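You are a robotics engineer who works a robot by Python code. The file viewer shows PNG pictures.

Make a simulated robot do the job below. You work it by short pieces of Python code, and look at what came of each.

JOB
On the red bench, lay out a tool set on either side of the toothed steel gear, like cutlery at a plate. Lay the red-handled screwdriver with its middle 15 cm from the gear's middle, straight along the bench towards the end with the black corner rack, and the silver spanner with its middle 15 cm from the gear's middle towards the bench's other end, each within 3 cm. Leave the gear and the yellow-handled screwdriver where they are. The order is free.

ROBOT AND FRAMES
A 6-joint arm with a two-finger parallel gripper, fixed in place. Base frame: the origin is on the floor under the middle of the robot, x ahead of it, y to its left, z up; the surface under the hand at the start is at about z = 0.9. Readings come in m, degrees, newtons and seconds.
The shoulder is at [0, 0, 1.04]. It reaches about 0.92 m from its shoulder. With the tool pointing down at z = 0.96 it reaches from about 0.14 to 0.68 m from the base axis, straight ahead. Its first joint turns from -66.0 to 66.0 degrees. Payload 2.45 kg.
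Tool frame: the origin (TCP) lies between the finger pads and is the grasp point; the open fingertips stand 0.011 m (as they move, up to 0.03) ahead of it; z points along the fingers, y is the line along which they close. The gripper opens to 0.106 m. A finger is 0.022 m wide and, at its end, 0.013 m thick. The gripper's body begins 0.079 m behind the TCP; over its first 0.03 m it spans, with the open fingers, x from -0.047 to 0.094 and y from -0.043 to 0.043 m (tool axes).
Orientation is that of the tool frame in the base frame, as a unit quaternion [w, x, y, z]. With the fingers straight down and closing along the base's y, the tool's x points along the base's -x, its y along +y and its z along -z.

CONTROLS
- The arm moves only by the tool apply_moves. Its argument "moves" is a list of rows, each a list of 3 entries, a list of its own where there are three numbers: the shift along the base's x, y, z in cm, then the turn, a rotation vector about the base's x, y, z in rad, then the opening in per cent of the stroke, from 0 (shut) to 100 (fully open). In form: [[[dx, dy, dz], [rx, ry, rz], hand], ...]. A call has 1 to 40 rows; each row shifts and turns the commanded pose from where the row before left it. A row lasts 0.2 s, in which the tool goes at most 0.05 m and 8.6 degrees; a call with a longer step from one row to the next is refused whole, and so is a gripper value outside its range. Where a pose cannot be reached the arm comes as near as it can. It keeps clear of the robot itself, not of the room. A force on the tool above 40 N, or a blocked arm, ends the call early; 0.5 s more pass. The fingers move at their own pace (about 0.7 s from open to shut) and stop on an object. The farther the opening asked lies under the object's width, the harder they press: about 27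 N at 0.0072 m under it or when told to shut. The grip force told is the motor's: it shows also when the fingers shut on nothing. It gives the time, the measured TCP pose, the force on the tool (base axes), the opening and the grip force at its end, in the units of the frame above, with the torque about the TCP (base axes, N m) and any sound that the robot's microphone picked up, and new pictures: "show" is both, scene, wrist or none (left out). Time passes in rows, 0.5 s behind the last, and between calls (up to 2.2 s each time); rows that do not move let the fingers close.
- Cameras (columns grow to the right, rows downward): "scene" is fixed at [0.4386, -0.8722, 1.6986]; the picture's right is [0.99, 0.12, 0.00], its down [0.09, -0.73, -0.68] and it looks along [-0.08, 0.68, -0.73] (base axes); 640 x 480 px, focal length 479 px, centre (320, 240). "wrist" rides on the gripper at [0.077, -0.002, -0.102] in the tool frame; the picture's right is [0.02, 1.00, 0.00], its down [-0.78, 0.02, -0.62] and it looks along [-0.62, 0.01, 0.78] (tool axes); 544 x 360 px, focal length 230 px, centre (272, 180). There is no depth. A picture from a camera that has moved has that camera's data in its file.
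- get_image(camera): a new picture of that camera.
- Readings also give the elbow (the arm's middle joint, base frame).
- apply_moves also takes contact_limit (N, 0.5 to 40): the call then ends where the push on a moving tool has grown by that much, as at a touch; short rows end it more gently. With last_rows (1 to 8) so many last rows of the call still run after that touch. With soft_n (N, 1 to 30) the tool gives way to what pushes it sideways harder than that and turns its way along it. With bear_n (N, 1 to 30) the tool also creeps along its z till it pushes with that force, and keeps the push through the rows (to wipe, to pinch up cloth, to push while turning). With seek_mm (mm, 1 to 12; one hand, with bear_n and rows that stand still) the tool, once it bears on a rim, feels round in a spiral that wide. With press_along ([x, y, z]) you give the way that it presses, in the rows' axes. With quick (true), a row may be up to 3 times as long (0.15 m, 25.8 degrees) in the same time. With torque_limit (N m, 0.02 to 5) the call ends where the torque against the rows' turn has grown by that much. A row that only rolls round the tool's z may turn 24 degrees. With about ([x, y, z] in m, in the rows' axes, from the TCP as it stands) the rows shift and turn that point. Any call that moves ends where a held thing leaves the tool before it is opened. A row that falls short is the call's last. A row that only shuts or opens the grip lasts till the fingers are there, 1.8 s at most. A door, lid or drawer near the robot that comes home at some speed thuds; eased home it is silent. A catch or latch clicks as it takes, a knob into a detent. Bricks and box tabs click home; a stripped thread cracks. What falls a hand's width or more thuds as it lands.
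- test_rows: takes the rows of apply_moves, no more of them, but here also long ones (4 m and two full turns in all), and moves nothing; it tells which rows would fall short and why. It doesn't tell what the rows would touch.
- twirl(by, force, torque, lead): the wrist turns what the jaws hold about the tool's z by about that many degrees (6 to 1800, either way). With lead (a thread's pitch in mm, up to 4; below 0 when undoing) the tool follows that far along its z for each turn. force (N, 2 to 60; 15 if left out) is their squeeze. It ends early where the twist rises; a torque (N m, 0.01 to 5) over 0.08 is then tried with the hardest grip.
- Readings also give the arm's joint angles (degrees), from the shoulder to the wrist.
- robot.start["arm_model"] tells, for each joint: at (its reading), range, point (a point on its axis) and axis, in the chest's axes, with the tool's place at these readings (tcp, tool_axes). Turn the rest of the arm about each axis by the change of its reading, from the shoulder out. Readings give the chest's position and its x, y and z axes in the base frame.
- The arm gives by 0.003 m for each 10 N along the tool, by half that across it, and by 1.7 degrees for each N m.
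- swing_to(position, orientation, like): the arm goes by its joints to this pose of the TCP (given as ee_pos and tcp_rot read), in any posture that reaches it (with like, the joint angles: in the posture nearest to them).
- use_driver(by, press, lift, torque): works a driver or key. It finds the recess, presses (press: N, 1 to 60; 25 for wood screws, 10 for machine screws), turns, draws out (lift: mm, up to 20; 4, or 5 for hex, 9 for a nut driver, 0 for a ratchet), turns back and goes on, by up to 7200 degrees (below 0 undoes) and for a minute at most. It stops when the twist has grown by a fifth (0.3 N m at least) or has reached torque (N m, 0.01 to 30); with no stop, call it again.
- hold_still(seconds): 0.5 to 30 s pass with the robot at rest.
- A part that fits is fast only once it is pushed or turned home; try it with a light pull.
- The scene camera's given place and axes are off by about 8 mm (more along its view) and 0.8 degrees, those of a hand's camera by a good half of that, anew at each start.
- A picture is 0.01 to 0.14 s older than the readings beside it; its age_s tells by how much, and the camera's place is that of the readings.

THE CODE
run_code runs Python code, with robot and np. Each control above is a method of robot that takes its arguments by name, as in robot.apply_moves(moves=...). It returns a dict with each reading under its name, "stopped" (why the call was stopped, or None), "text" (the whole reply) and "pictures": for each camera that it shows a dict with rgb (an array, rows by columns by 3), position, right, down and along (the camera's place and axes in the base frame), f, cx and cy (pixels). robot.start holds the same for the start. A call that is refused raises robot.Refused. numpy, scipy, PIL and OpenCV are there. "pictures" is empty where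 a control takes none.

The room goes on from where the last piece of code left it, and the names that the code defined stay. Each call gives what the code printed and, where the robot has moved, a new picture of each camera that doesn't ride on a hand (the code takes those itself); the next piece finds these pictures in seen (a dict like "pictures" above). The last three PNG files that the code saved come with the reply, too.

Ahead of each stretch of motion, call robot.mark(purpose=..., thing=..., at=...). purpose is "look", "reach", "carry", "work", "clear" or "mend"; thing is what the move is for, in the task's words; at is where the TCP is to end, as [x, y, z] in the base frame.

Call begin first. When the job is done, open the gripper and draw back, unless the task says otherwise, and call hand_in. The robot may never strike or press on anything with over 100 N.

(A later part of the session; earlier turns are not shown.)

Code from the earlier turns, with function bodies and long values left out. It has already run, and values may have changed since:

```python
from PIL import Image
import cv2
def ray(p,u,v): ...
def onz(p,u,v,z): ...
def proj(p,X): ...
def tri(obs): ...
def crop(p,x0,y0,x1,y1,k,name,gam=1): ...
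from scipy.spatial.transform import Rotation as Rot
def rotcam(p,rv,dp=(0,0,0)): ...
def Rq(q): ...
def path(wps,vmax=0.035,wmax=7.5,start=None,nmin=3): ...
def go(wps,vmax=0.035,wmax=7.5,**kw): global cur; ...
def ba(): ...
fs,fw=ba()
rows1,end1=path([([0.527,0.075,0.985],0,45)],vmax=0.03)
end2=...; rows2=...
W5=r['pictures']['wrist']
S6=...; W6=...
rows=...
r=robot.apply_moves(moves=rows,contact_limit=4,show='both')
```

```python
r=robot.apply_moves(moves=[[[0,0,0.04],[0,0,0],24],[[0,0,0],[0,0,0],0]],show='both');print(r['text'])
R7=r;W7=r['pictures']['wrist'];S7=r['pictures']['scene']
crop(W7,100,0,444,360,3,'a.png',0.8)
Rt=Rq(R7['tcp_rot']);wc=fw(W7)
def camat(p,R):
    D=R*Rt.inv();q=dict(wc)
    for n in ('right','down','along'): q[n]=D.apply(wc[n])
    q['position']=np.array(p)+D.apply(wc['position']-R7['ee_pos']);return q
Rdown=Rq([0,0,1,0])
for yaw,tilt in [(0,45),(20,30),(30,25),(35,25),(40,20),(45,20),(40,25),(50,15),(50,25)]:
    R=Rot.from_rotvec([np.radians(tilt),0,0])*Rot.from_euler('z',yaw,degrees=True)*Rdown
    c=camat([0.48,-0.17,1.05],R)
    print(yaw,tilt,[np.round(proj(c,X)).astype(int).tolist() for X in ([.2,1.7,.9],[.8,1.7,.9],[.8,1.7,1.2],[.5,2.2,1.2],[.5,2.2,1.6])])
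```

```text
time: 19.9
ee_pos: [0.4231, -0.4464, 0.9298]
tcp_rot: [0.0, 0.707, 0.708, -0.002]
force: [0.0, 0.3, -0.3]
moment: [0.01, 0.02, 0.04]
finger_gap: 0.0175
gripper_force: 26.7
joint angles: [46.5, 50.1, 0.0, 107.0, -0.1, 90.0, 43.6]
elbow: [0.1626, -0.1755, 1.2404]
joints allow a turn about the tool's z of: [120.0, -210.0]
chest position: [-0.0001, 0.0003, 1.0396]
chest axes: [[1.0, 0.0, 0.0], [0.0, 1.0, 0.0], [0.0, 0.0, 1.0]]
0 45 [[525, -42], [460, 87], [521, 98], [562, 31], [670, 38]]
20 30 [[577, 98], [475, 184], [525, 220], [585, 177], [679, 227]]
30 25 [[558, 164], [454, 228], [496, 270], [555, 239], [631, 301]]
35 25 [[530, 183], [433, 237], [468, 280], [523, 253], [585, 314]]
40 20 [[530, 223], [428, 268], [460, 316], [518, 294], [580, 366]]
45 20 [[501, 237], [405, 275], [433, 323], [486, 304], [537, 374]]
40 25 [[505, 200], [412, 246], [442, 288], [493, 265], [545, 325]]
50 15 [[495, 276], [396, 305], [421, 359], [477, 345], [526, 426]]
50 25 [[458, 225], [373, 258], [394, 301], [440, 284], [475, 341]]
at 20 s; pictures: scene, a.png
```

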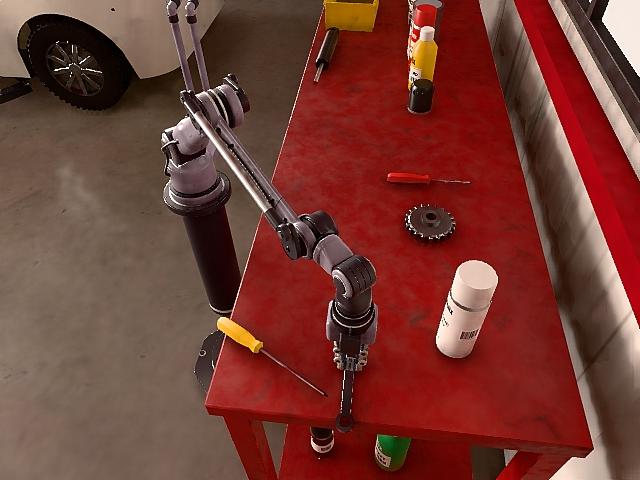

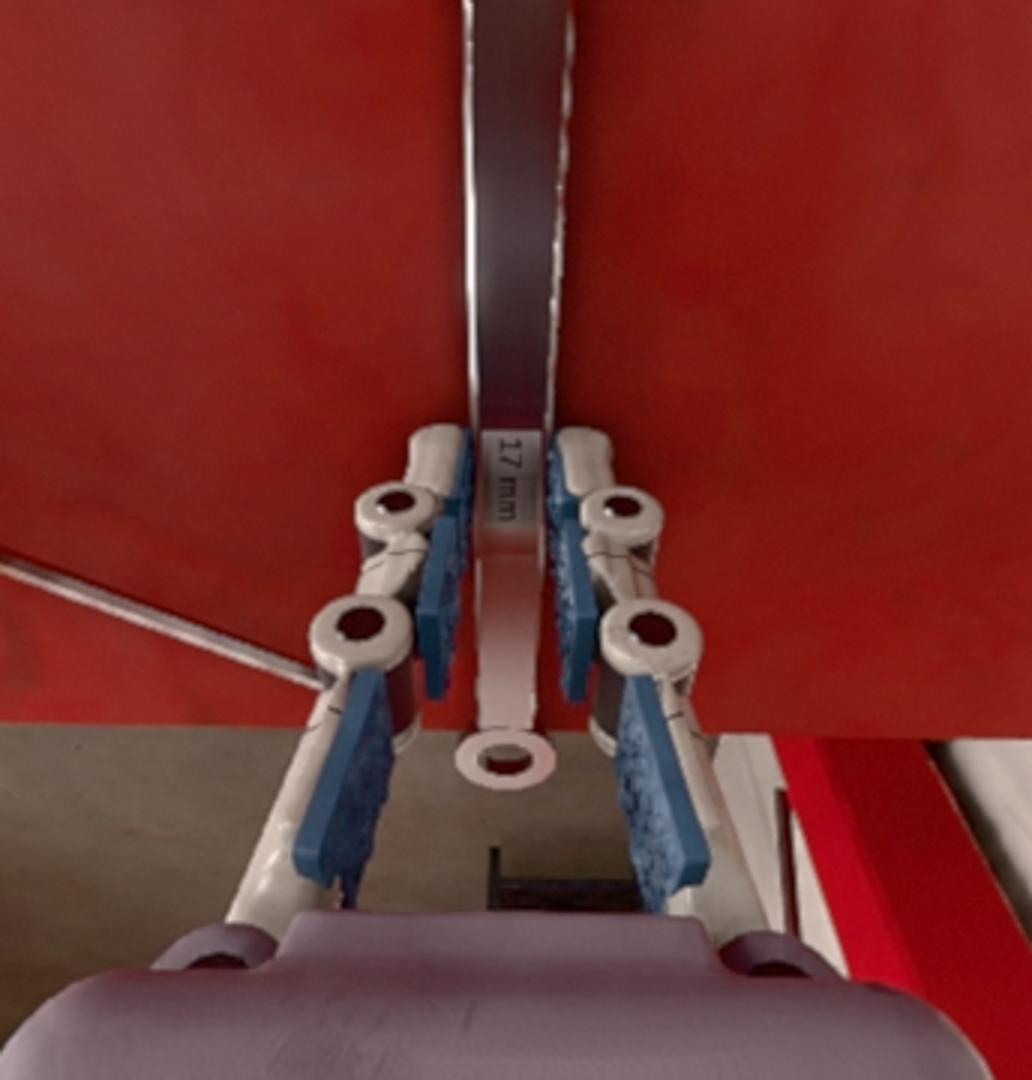

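```python
from scipy.interpolate import BSpline
def ori(yaw,tilt): return Rot.from_rotvec([np.radians(tilt),0,0])*Rot.from_euler('z',yaw,degrees=True)
def path2(C,h,vmax=0.03,wmax=7.5):
    C=np.array(C,float);n=len(C);d=min(2,n-1)
    P=BSpline(np.r_[[0]*d,np.linspace(0,1,n-d+1),[1]*d],C,d)(np.linspace(0,1,800));D=np.diff(P,axis=0)
    s=np.r_[0,np.cumsum(np.maximum(np.linalg.norm(D[:,:3],axis=1)/vmax,np.linalg.norm(D[:,3:5],axis=1)/wmax)+1e-9)]
    N=max(4,int(np.ceil(s[-1]+2)));w=np.ones(N);w[0]=w[-1]=1/3;w[1]=w[-2]=2/3
    ss=np.r_[0,np.cumsum(w)]/w.sum()*s[-1];Q=np.array([np.interp(ss,s,P[:,i]) for i in range(5)]).T
    cl=min(np.linalg.norm((q[:3]+ori(q[3],q[4]).apply([t,0,-.03]))[:2]-[.614,-.38])-.035 for q in Q for t in np.linspace(-.13,.13,9))
    print('rows',N,'spanner-can clearance',round(cl,3))
    return [[((b[:3]-a[:3])*100).tolist(),(ori(*b[3:])*ori(*a[3:]).inv()).as_rotvec().tolist(),h] for a,b in zip(Q[:-1],Q[1:])]
A=[0.424,-0.445,0.930,-90,0];B=[0.445,-0.235,1.02,-5,0];L=[0.47,-0.185,1.05,42,25]
rowsA=path2([A,[0.424,-0.445,0.99,-90,0],[0.42,-0.33,1.01,-55,0],B],0)
rowsB=path2([B,L],0)
print(robot.test_rows(moves=rowsA+rowsB)['text'])
robot.mark(purpose='carry',thing='silver spanner',at=[0.576,-0.225,0.930])
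r=robot.apply_moves(moves=rowsA,show='wrist');print(r['text'])
crop(r['pictures']['wrist'],0,0,544,360,2,'c.png',0.8)
if not r['stopped'] and r['finger_gap']>0.015:
    robot.mark(purpose='look',thing='black corner rack',at=L[:3])
    r=robot.apply_moves(moves=rowsB,show='both');print(r['text'])
    W8=r['pictures']['wrist'];crop(W8,0,0,544,360,3,'a.png',0.7);crop(W8,364,150,544,360,6,'b.png',0.6)
```

```text
rows 15 spanner-can clearance 0.041
rows 10 spanner-can clearance 0.104
every row is in reach
time: 23.4
ee_pos: [0.4454, -0.2374, 1.0207]
tcp_rot: [0.003, 0.045, 0.999, -0.001]
force: [0.5, 0.2, -1.6]
moment: [0.0, -0.03, 0.03]
finger_gap: 0.0175
gripper_force: 27.0
joint angles: [28.0, 23.9, 0.0, 105.9, 0.0, 89.6, -22.9]
elbow: [0.1135, -0.0599, 1.3245]
joints allow a turn about the tool's z of: [190.0, -150.0]
chest position: [-0.0001, 0.0003, 1.0396]
chest axes: [[1.0, 0.0, 0.0], [0.0, 1.0, 0.0], [0.0, 0.0, 1.0]]
time: 25.7
ee_pos: [0.4704, -0.1853, 1.0516]
tcp_rot: [0.079, -0.35, 0.911, 0.203]
force: [0.3, -0.4, -1.8]
moment: [-0.06, -0.02, -0.02]
finger_gap: 0.0175
gripper_force: 27.6
joint angles: [31.0, 31.6, 0.0, 99.9, 21.9, 102.5, -70.5]
elbow: [0.1408, -0.0834, 1.3052]
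joints allow a turn about the tool's z of: [240.0, -100.0]
chest position: [-0.0001, 0.0003, 1.0396]
chest axes: [[1.0, 0.0, 0.0], [0.0, 1.0, 0.0], [0.0, 0.0, 1.0]]
at 26 s; pictures: scene, c.png, a.png, b.png
```

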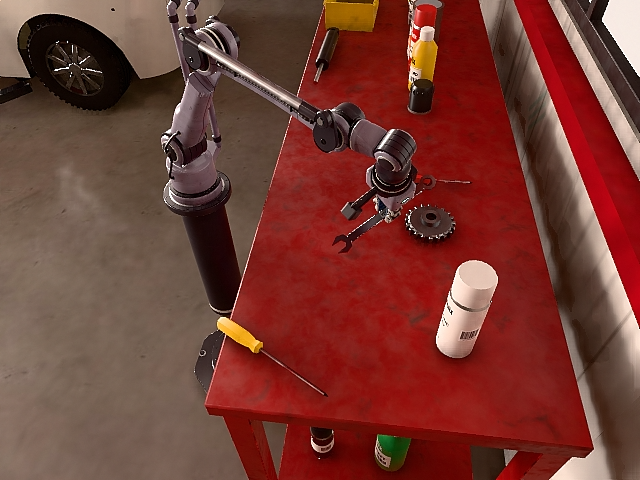

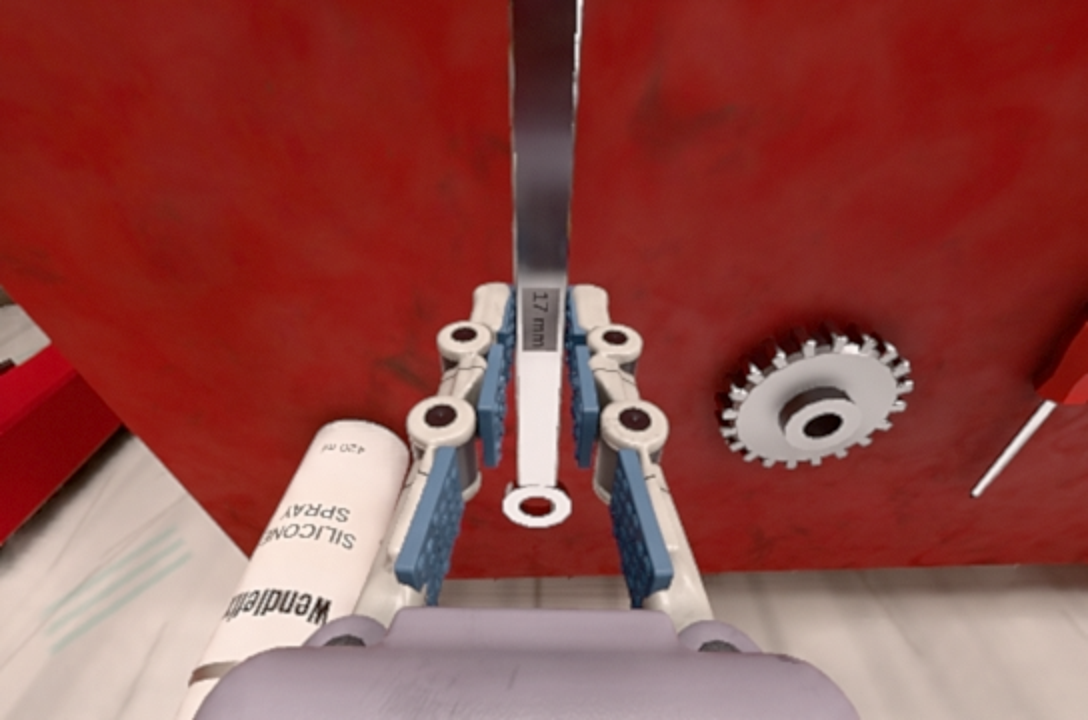

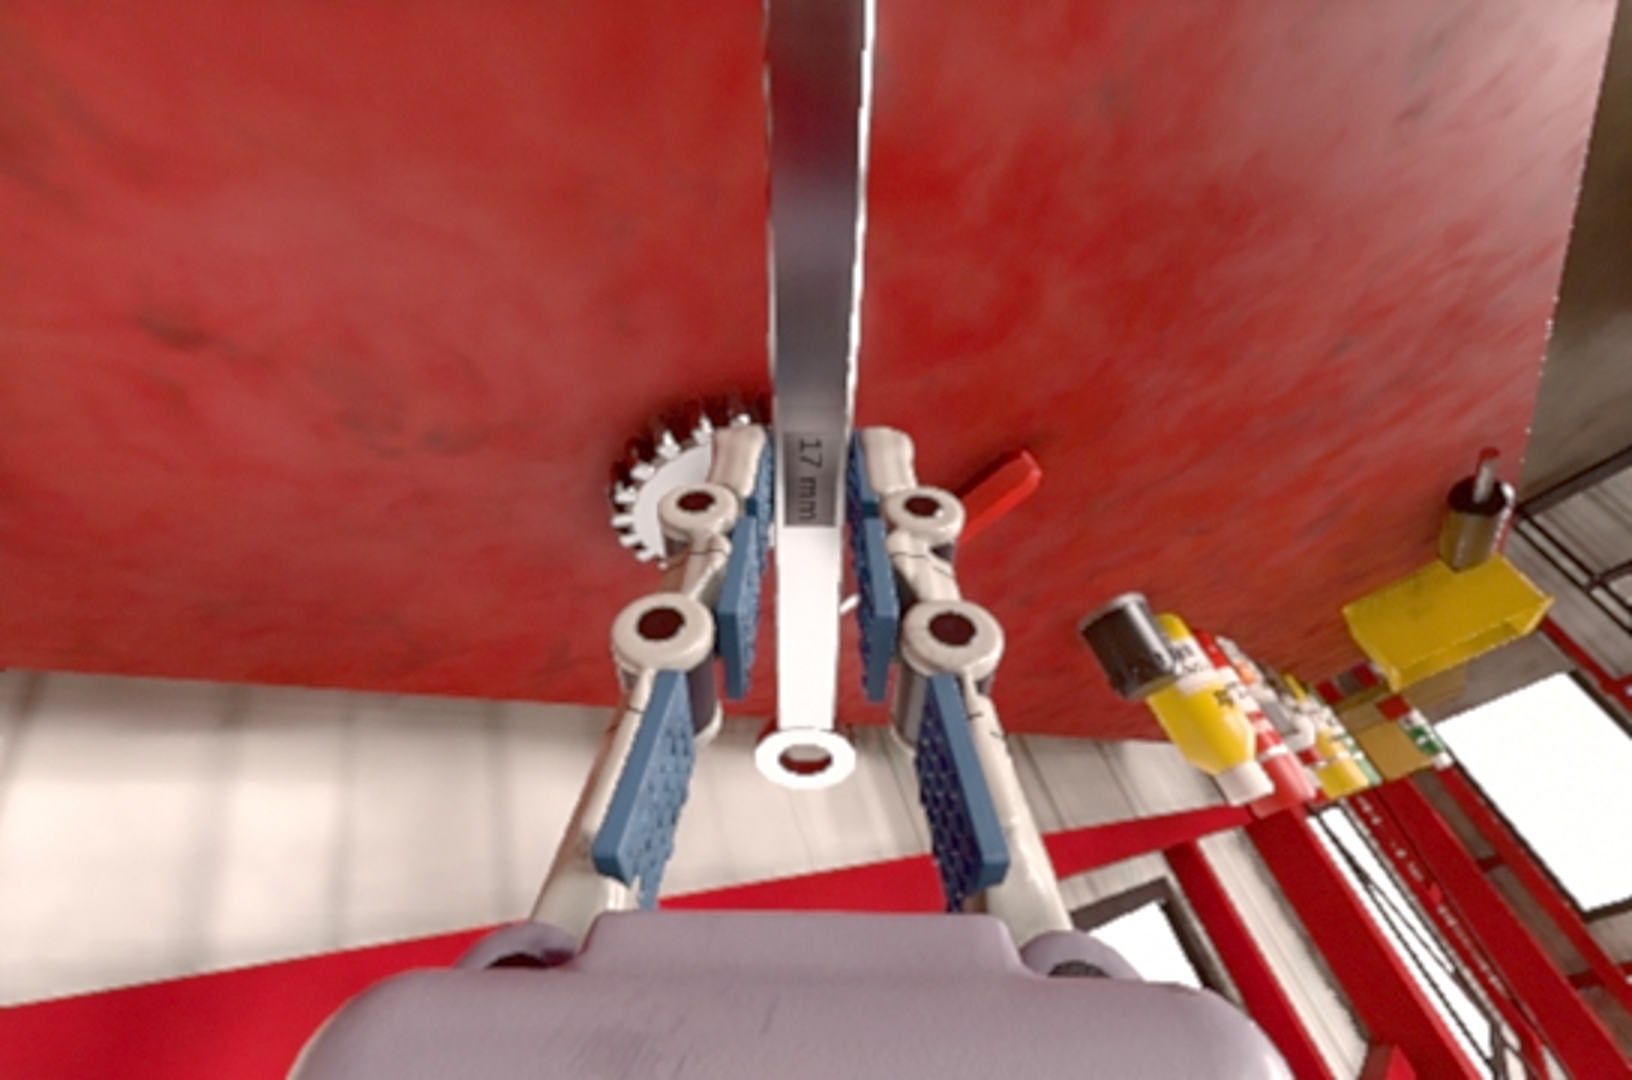

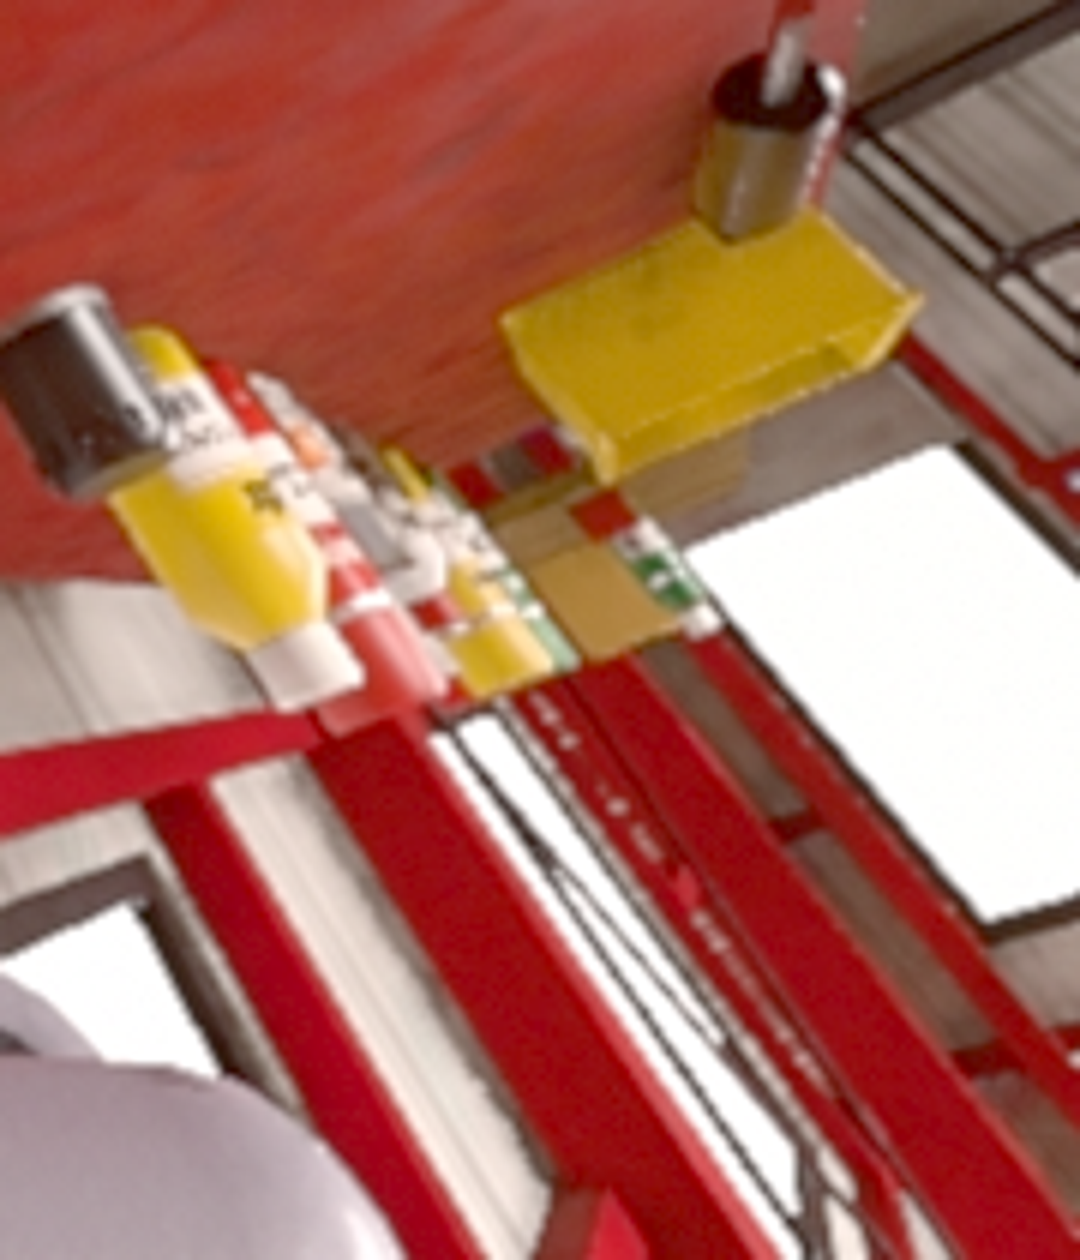

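```python
def stack(n=8):
    ps=[robot.get_image(camera='wrist')['pictures']['wrist'] for _ in range(n)]
    q=dict(ps[-1]);q['rgb']=np.mean([p['rgb'] for p in ps],axis=0).astype(np.uint8);return q
def upright(p,az,el,f,name,W=1500,H=1200,gam=0.7):
    az,el=np.radians([az,el]);a=np.array([np.cos(el)*np.cos(az),np.cos(el)*np.sin(az),np.sin(el)])
    rt=np.array([np.sin(az),-np.cos(az),0]);dn=np.cross(a,rt)
    u,v=np.meshgrid(np.arange(W)-W/2,np.arange(H)-H/2)
    d=a+u[...,None]/f*rt+v[...,None]/f*dn;z=np.maximum(d@p['along'],1e-3)
    mx=p['cx']+p['f']*(d@p['right'])/z-.5;my=p['cy']+p['f']*(d@p['down'])/z-.5
    im=cv2.remap(p['rgb'],mx.astype('f'),my.astype('f'),cv2.INTER_CUBIC)
    Image.fromarray((255*(im/255.)**gam).astype(np.uint8)).save(name)
    return dict(position=p['position'],right=rt,down=dn,along=a,f=f,cx=W/2,cy=H/2)
W8=stack();U8=upright(fw(W8),85,0,1500,'a.png')
print(U8['position'],onz(fw(W8),1515/3,510/3,0),onz(fw(W8),1630/3,445/3,0))
U6=upright(fw(W6),-90,-20,750,'b.png',H=800)
```

```text
[ 0.4062 -0.2822  1.1219] [-0.7668  5.644   0.    ] [-1.3411  5.5208  0.    ]
at 26 s; pictures: a.png, b.png
```

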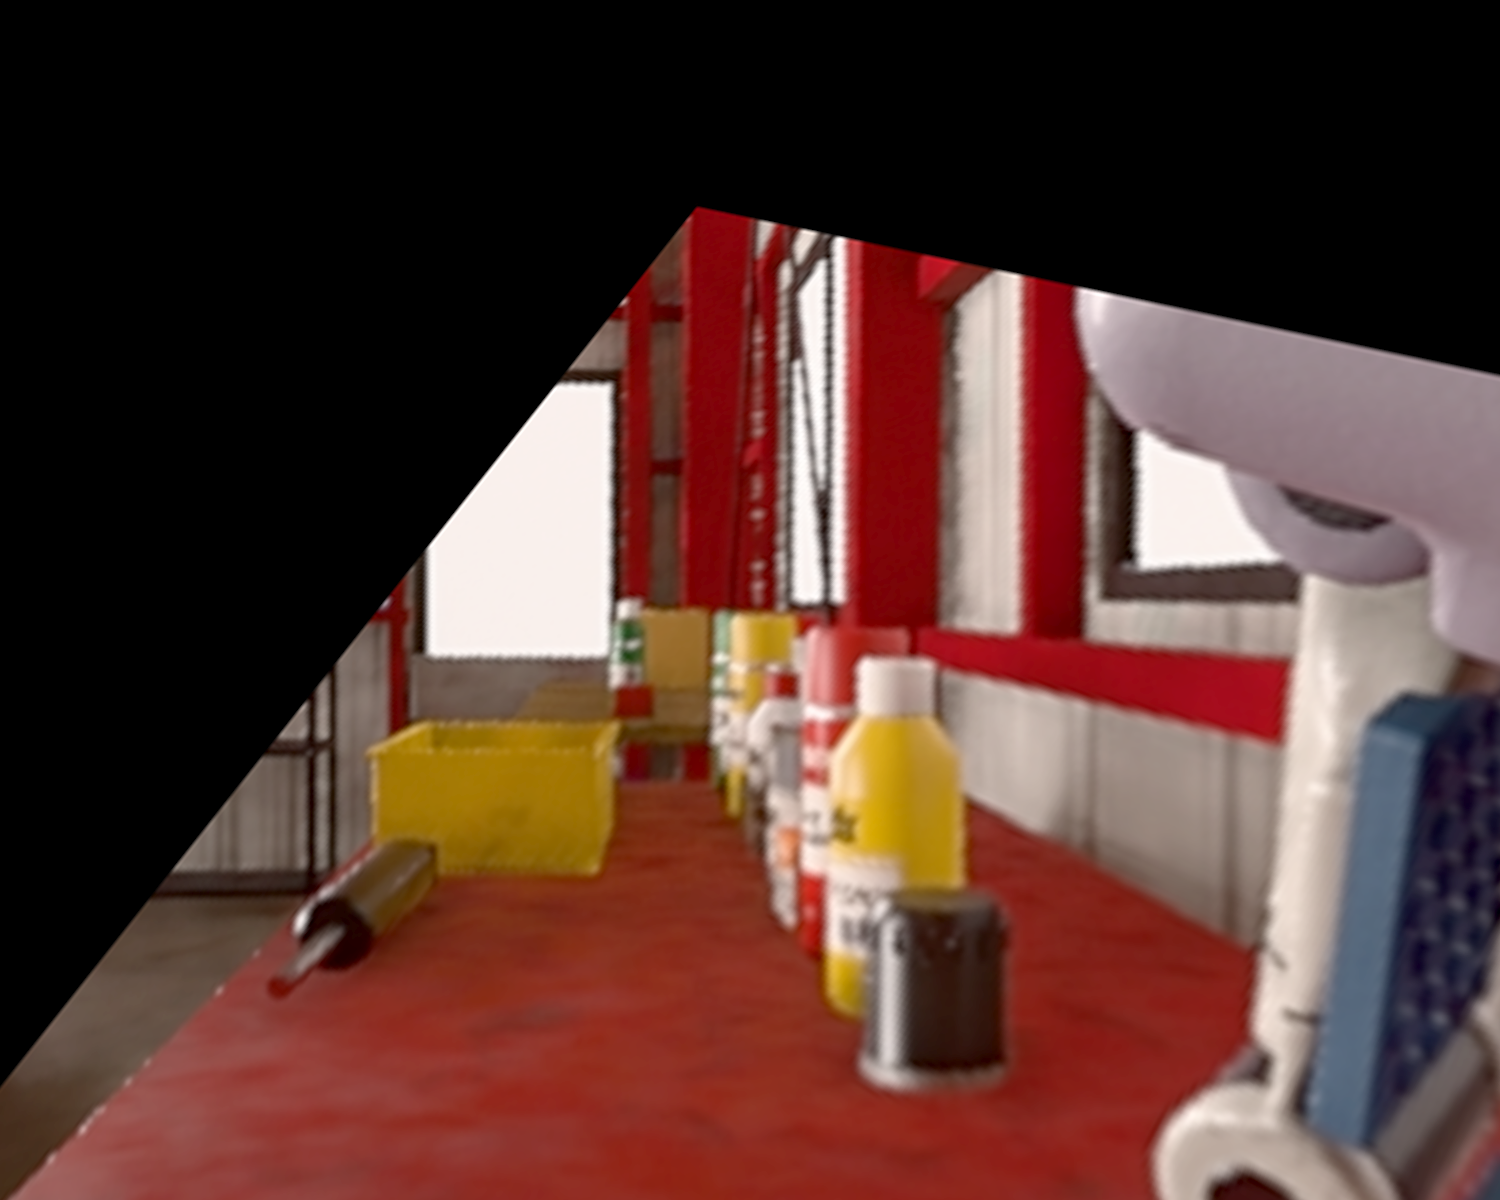

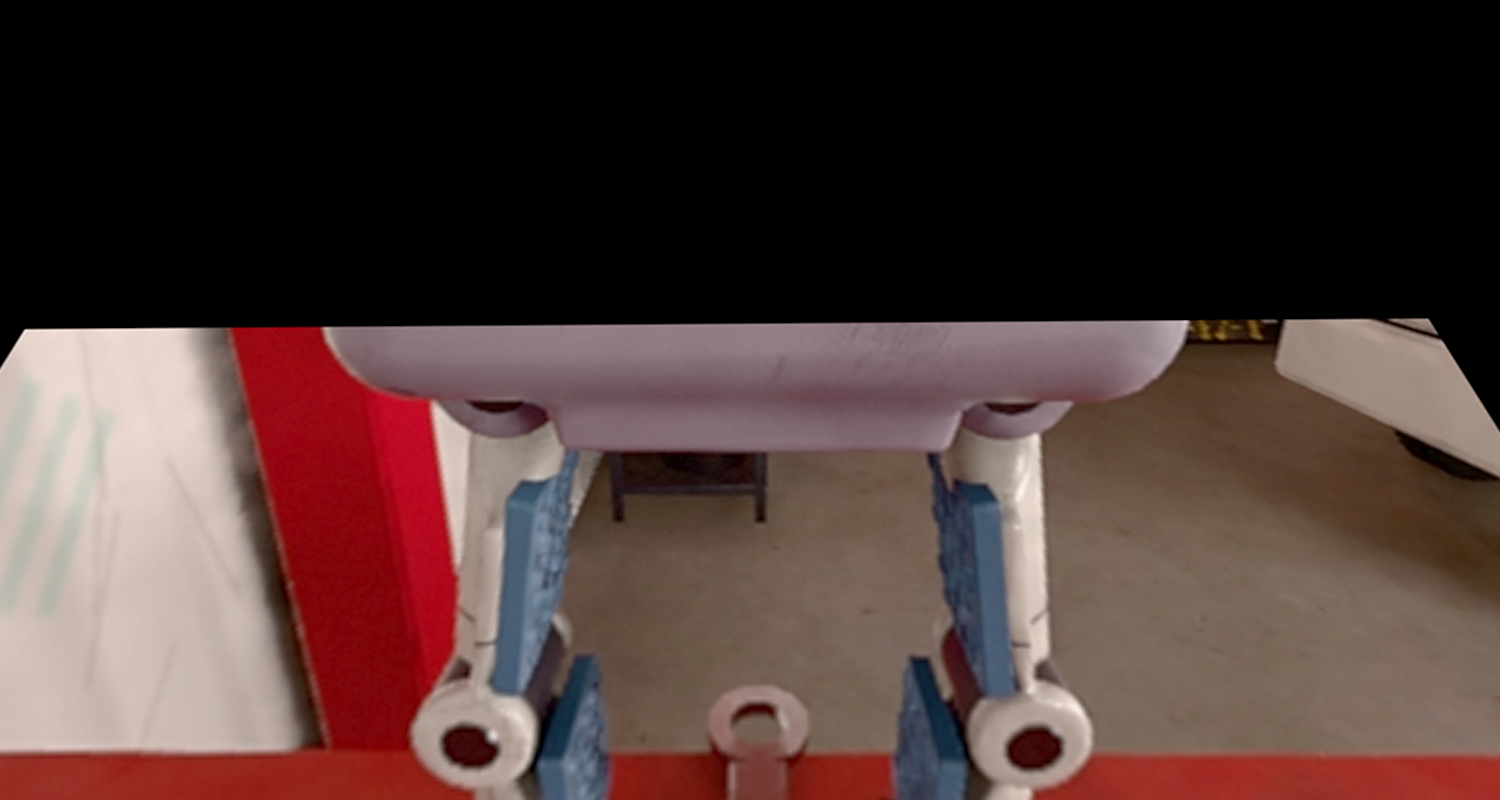

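```python
L2=[0.60,-0.03,1.09,64,25]
rows=path2([L,L2],0)
t=robot.test_rows(moves=rows)['text'];print(t)
if 'every row is in reach' in t:
    robot.mark(purpose='look',thing='black corner rack',at=L2[:3])
    r=robot.apply_moves(moves=rows,show='both');print(r['text'])
    W9=stack();U9=upright(fw(W9),95,0,1300,'a.png',H=1100);crop(W9,0,0,544,360,2,'b.png',0.7)
```

```text
rows 9 spanner-can clearance 0.212
every row is in reach
time: 28.0
ee_pos: [0.5995, -0.0304, 1.0895]
tcp_rot: [0.117, -0.519, 0.827, 0.182]
force: [-0.4, -0.2, -0.9]
moment: [-0.03, -0.04, 0.03]
finger_gap: 0.0175
gripper_force: 26.8
joint angles: [11.8, 46.7, 0.0, 82.0, 24.6, 94.7, -74.9]
elbow: [0.2207, -0.049, 1.2534]
joints allow a turn about the tool's z of: [240.0, -90.0]
chest position: [-0.0001, 0.0003, 1.0396]
chest axes: [[1.0, 0.0, 0.0], [0.0, 1.0, 0.0], [0.0, 0.0, 1.0]]
at 28 s; pictures: scene, a.png, b.png
```

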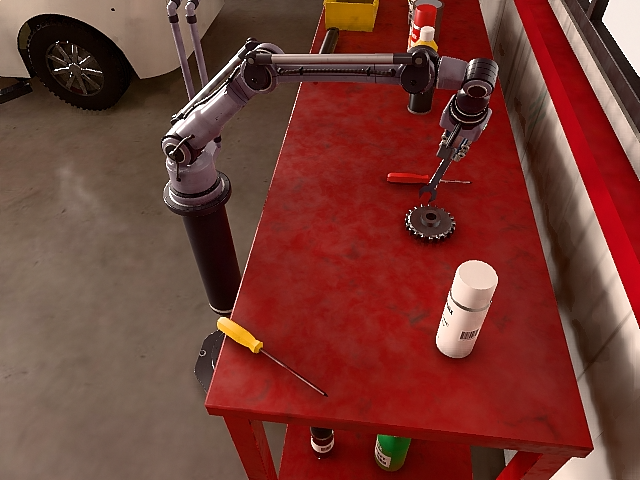

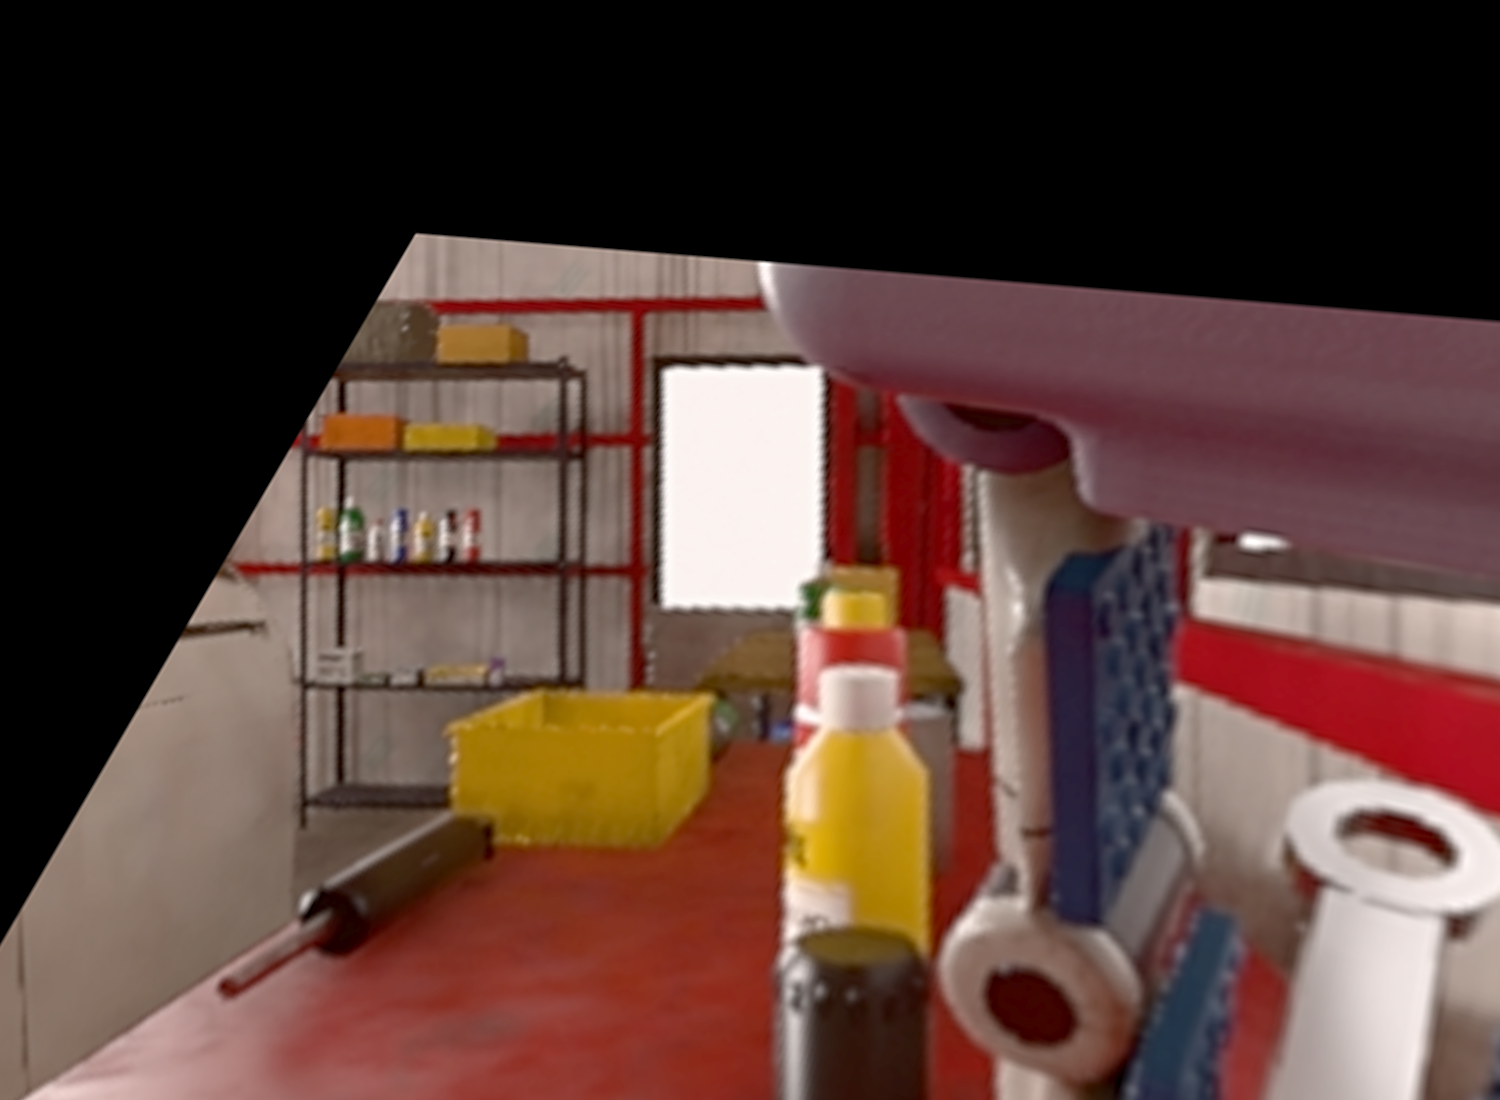

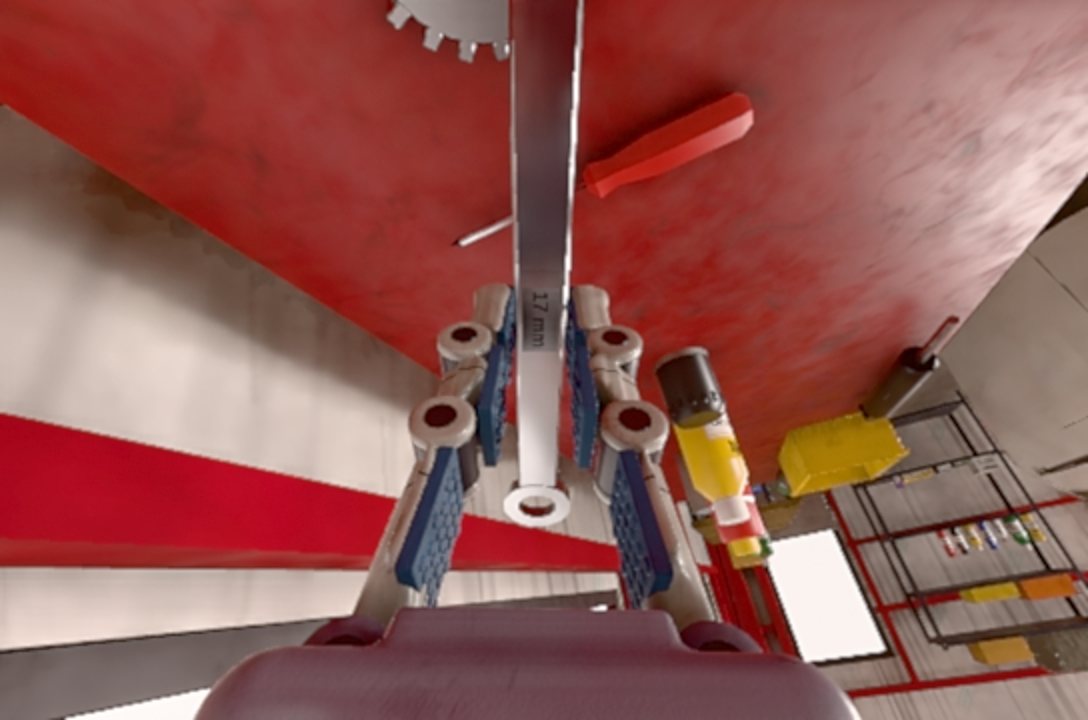

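```python
L3=[0.48,0.04,1.06,-52,-24]
c=camat(L3[:3],ori(*L3[3:])*Rdown)
print(c['position'],[np.round(proj(c,X)).tolist() for X in ([.4,-2.3,.5],[.8,-2.3,.5],[.4,-2.3,1.8],[.8,-2.3,1.8],[-.5,-4,1.])])
rows=path2([L2,L3],0)
t=robot.test_rows(moves=rows)['text'];print(t)
if 'every row is in reach' in t:
    robot.mark(purpose='look',thing='black corner rack',at=L3[:3])
    r=robot.apply_moves(moves=rows,show='both');print(r['text'])
    W10=stack();U10=upright(fw(W10),-92,0,1300,'a.png',H=1100);crop(W10,0,0,544,360,2,'b.png',0.7)
```

```text
[0.4261 0.1454 1.1282] [[137.0, 206.0], [177.0, 224.0], [22.0, 381.0], [90.0, 391.0], [22.0, 239.0]]
rows 19 spanner-can clearance 0.231
every row is in reach
time: 32.2
ee_pos: [0.4806, 0.0385, 1.06]
tcp_rot: [0.091, 0.429, 0.879, -0.189]
force: [-0.6, -0.2, -1.7]
moment: [-0.01, 0.04, 0.03]
finger_gap: 0.0175
gripper_force: 26.8
joint angles: [-15.3, 22.1, 0.0, 102.7, -23.4, 96.3, 66.0]
elbow: [0.112, 0.0301, 1.3276]
joints allow a turn about the tool's z of: [100.0, -230.0]
chest position: [-0.0001, 0.0003, 1.0396]
chest axes: [[1.0, 0.0, 0.0], [0.0, 1.0, 0.0], [0.0, 0.0, 1.0]]
at 32 s; pictures: scene, a.png, b.png
```

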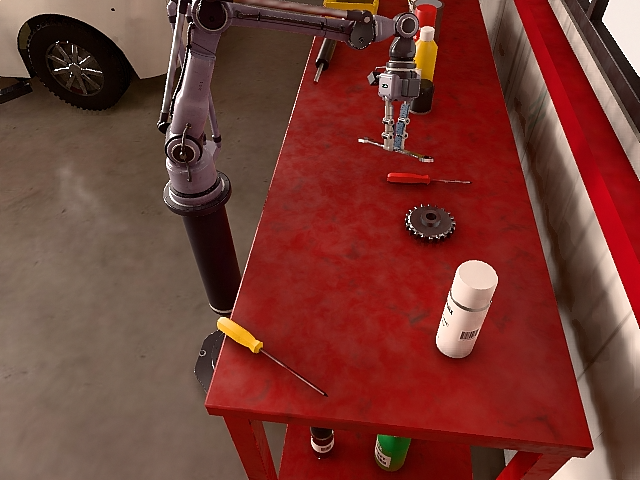

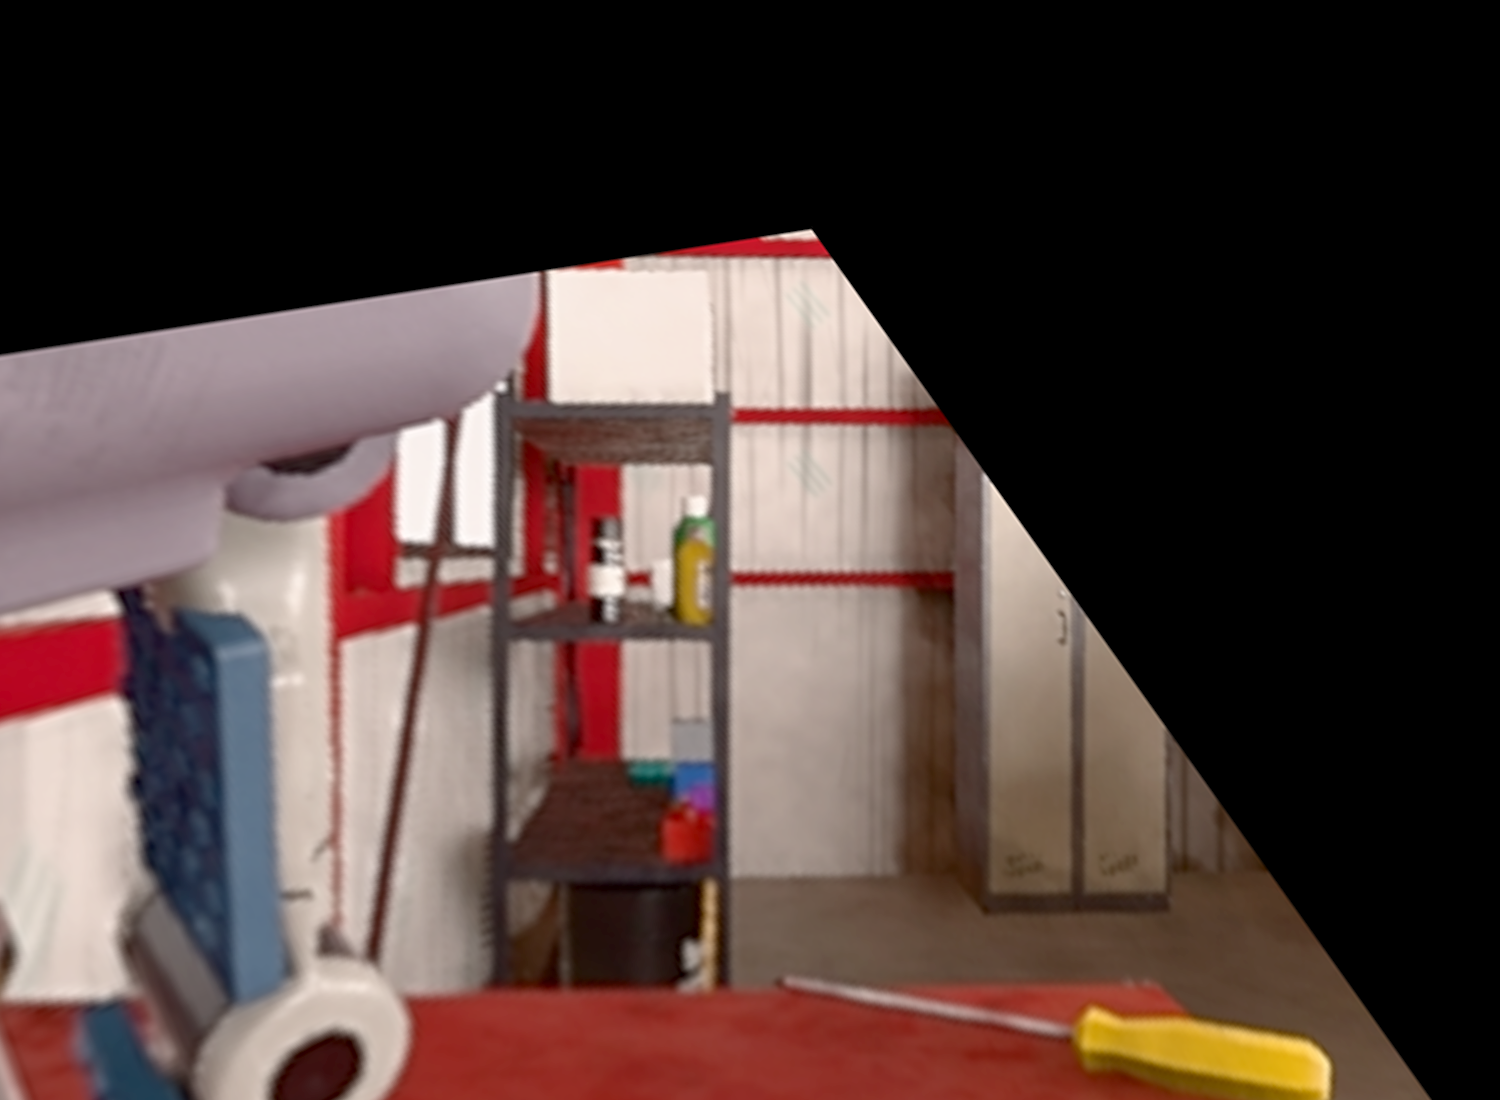

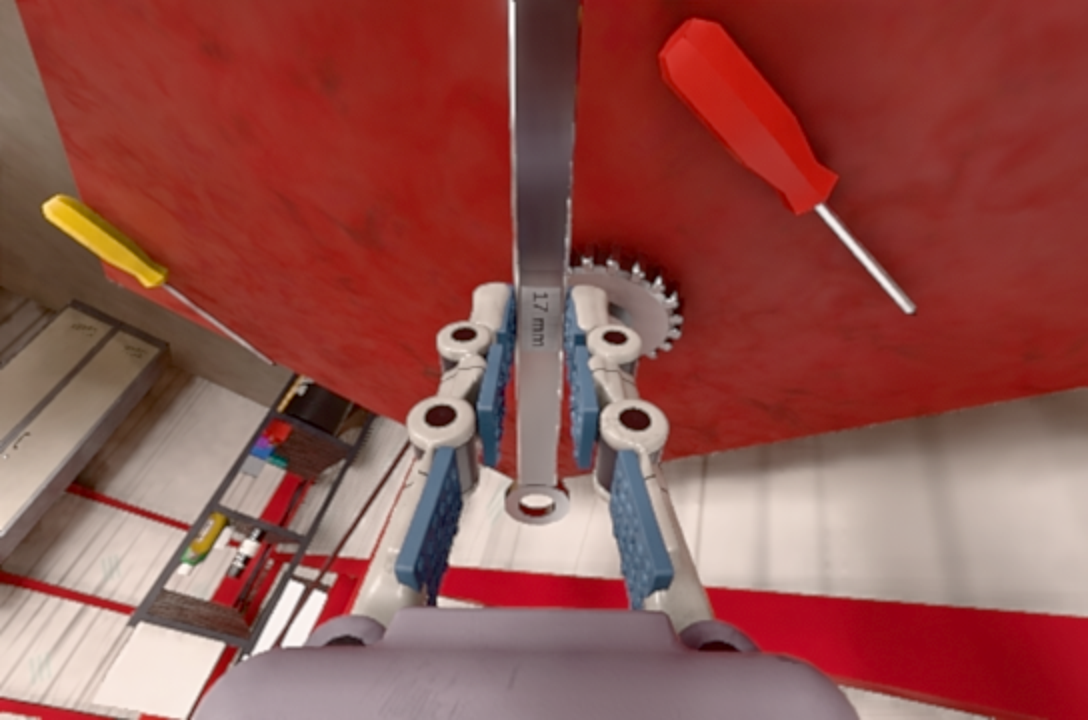

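```python
P=[0.575,0.155,0.940,0,0]
rows=path2([L3,[0.575,0.155,1.01,0,0],P],0)
robot.mark(purpose='mend',thing='silver spanner',at=[0.575,0.155,0.930])
r=robot.apply_moves(moves=rows);print(r['ee_pos'],r['tcp_rot'],r['finger_gap'],r['stopped'])
def touch(h,first=(0.4,0.3),n=6,lim=4):
    rows=[[[0,0,-d],[0,0,0],h] for d in first]+[[[0,0,-0.12],[0,0,0],h]]*n
    r=robot.apply_moves(moves=rows,contact_limit=lim,show='both');print(r['text']);return r
if not r['stopped']:
    r=touch(0);crop(r['pictures']['wrist'],0,0,544,360,2,'a.png',0.8)
```

```text
rows 11 spanner-can clearance 0.284
[0.5743, 0.1535, 0.9422] [0.003, 0.0, 1.0, 0.001] 0.0175 None
time: 36.7
ee_pos: [0.5745, 0.1532, 0.9288]
tcp_rot: [0.003, 0.001, 1.0, 0.0]
force: [0.1, -0.1, -0.4]
moment: [-0.01, 0.07, -0.01]
finger_gap: 0.0175
gripper_force: 27.0
joint angles: [-15.0, 46.1, 0.0, 110.4, 0.0, 89.8, 15.0]
elbow: [0.2178, 0.057, 1.2582]
joints allow a turn about the tool's z of: [150.0, -180.0]
chest position: [-0.0001, 0.0003, 1.0396]
chest axes: [[1.0, 0.0, 0.0], [0.0, 1.0, 0.0], [0.0, 0.0, 1.0]]
stopped in row 8: the force on the tool changed by as much as was asked; the commanded pose now lies on the row's line, as far along as the tool got
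at 37 s; pictures: scene, a.png
```

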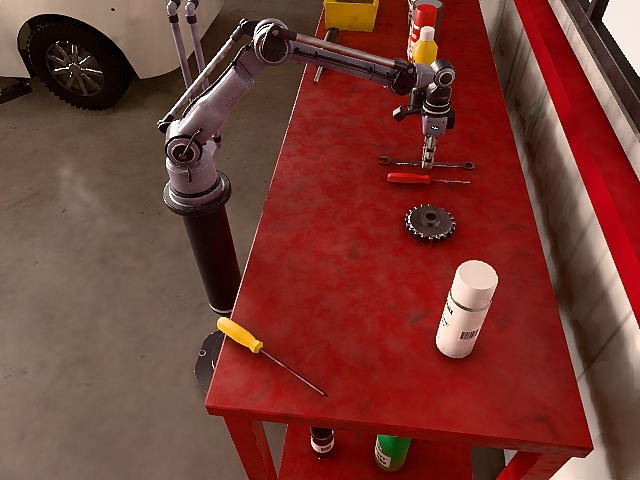

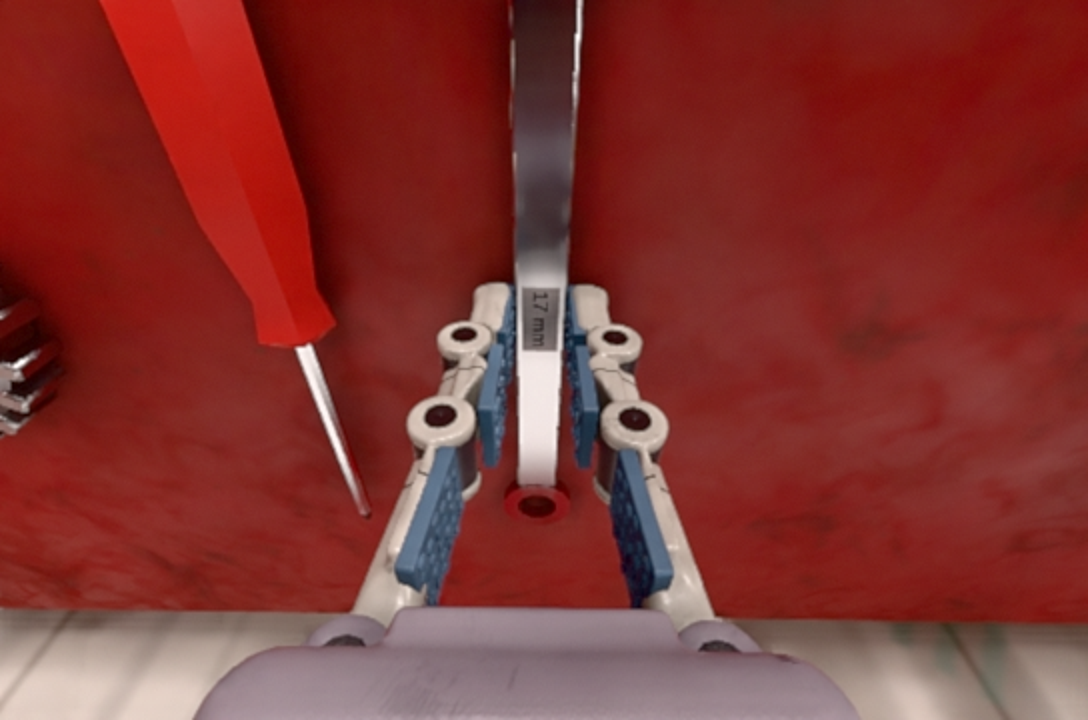

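```python
cur=dict(p=np.array([0.575,0.154,0.9288]),yaw=0.,h=40.)
robot.mark(purpose='mend',thing='red-handled screwdriver',at=[0.528,0.074,0.932])
rows,end=path([([0.575,0.154,1.0],0,48),([0.528,0.074,1.01],0,55),([0.528,0.074,0.96],0,52),([0.528,0.074,0.932],0,50)],vmax=0.028)
r=robot.apply_moves(moves=[[[0,0,0],[0,0,0],40]]+rows,show='both');cur=end;print(r['text'])
crop(r['pictures']['wrist'],0,0,544,360,2,'a.png',0.8)
```

```text
time: 40.0
ee_pos: [0.5278, 0.0737, 0.9328]
tcp_rot: [0.001, 0.0, 1.0, -0.001]
force: [-0.1, -0.1, 0.4]
moment: [0.0, -0.01, 0.0]
finger_gap: 0.0537
gripper_force: 0.1
joint angles: [-8.1, 35.0, 0.0, 118.3, -0.1, 89.9, 8.1]
elbow: [0.1792, 0.0197, 1.2957]
joints allow a turn about the tool's z of: [160.0, -180.0]
chest position: [-0.0001, 0.0003, 1.0396]
chest axes: [[1.0, 0.0, 0.0], [0.0, 1.0, 0.0], [0.0, 0.0, 1.0]]
at 40 s; pictures: scene, a.png
```

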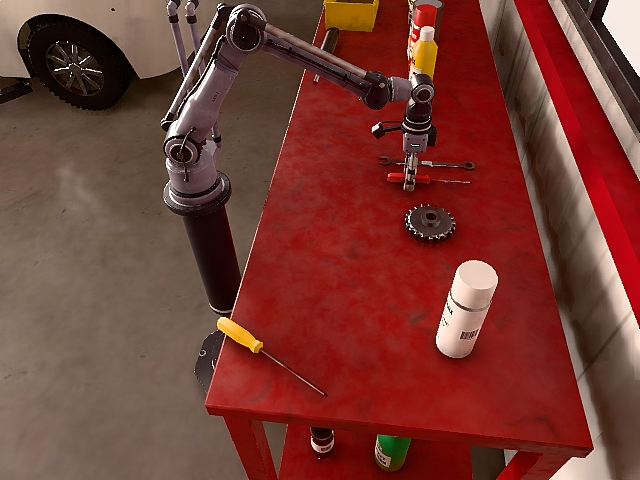

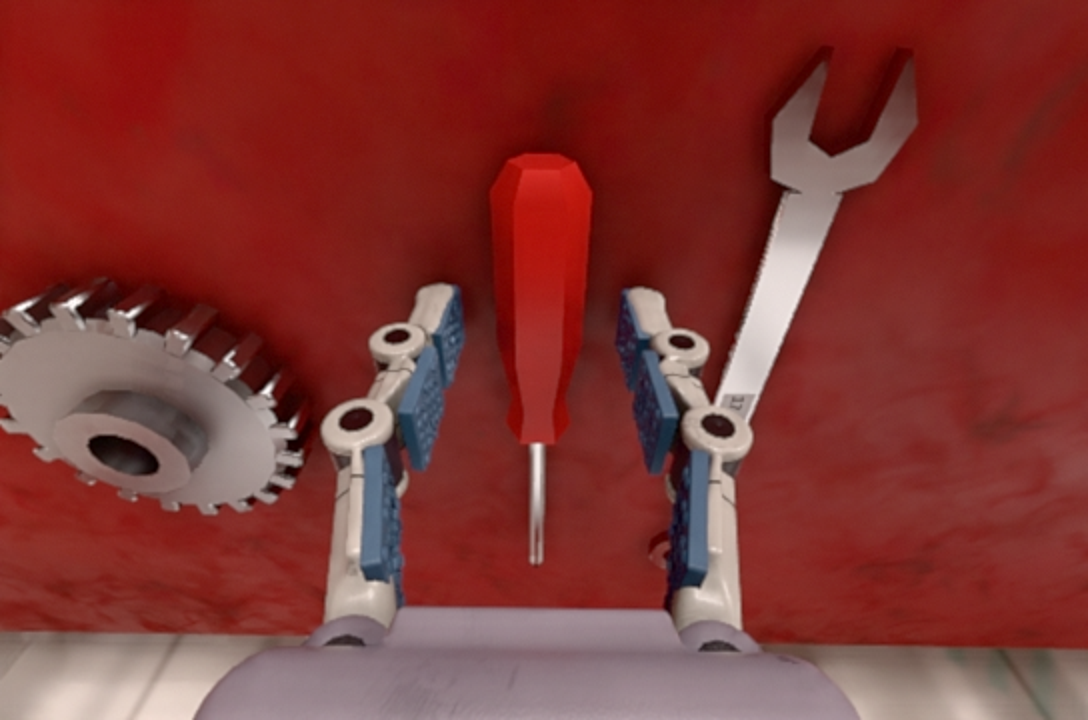

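```python
r=robot.apply_moves(moves=[[[0,0,0],[0,0,0],15]]);cur['h']=15;print(r['finger_gap'],r['gripper_force'])
if 0.025<r['finger_gap']<0.032:
    robot.mark(purpose='carry',thing='red-handled screwdriver',at=[0.527,-0.2245,0.932])
    r=go([([0.528,0.074,1.015],0,15),([0.527,-0.2245,1.015],0,15),([0.527,-0.2245,0.941],0,15)])
    if not r['stopped']:
        r=touch(15);crop(r['pictures']['wrist'],0,0,544,360,2,'a.png',0.8)
```

```text
0.0282 27.1
time: 43.8
ee_pos: [0.5269, -0.2262, 0.9433]
tcp_rot: [0.001, 0.0, 1.0, -0.001]
force: [-0.1, 0.8, -1.1]
moment: [-0.04, -0.01, -0.02]
finger_gap: 0.0282
gripper_force: 26.5
joint angles: [23.2, 41.2, 0.0, 111.6, -0.1, 89.9, -23.1]
elbow: [0.1885, -0.08, 1.2765]
joints allow a turn about the tool's z of: [190.0, -150.0]
chest position: [-0.0001, 0.0003, 1.0396]
chest axes: [[1.0, 0.0, 0.0], [0.0, 1.0, 0.0], [0.0, 0.0, 1.0]]
time: 45.6
ee_pos: [0.5265, -0.2246, 0.9326]
tcp_rot: [0.001, 0.0, 1.0, -0.001]
force: [0.0, 0.1, -0.1]
moment: [-0.03, 0.02, 0.02]
finger_gap: 0.0282
gripper_force: 26.8
joint angles: [23.2, 41.7, 0.0, 113.3, -0.1, 89.9, -23.1]
elbow: [0.1934, -0.0821, 1.2736]
joints allow a turn about the tool's z of: [190.0, -140.0]
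chest position: [-0.0001, 0.0003, 1.0396]
chest axes: [[1.0, 0.0, 0.0], [0.0, 1.0, 0.0], [0.0, 0.0, 1.0]]
stopped in row 7: the force on the tool changed by as much as was asked; the commanded pose now lies on the row's line, as far along as the tool got
at 46 s; pictures: scene, a.png
```

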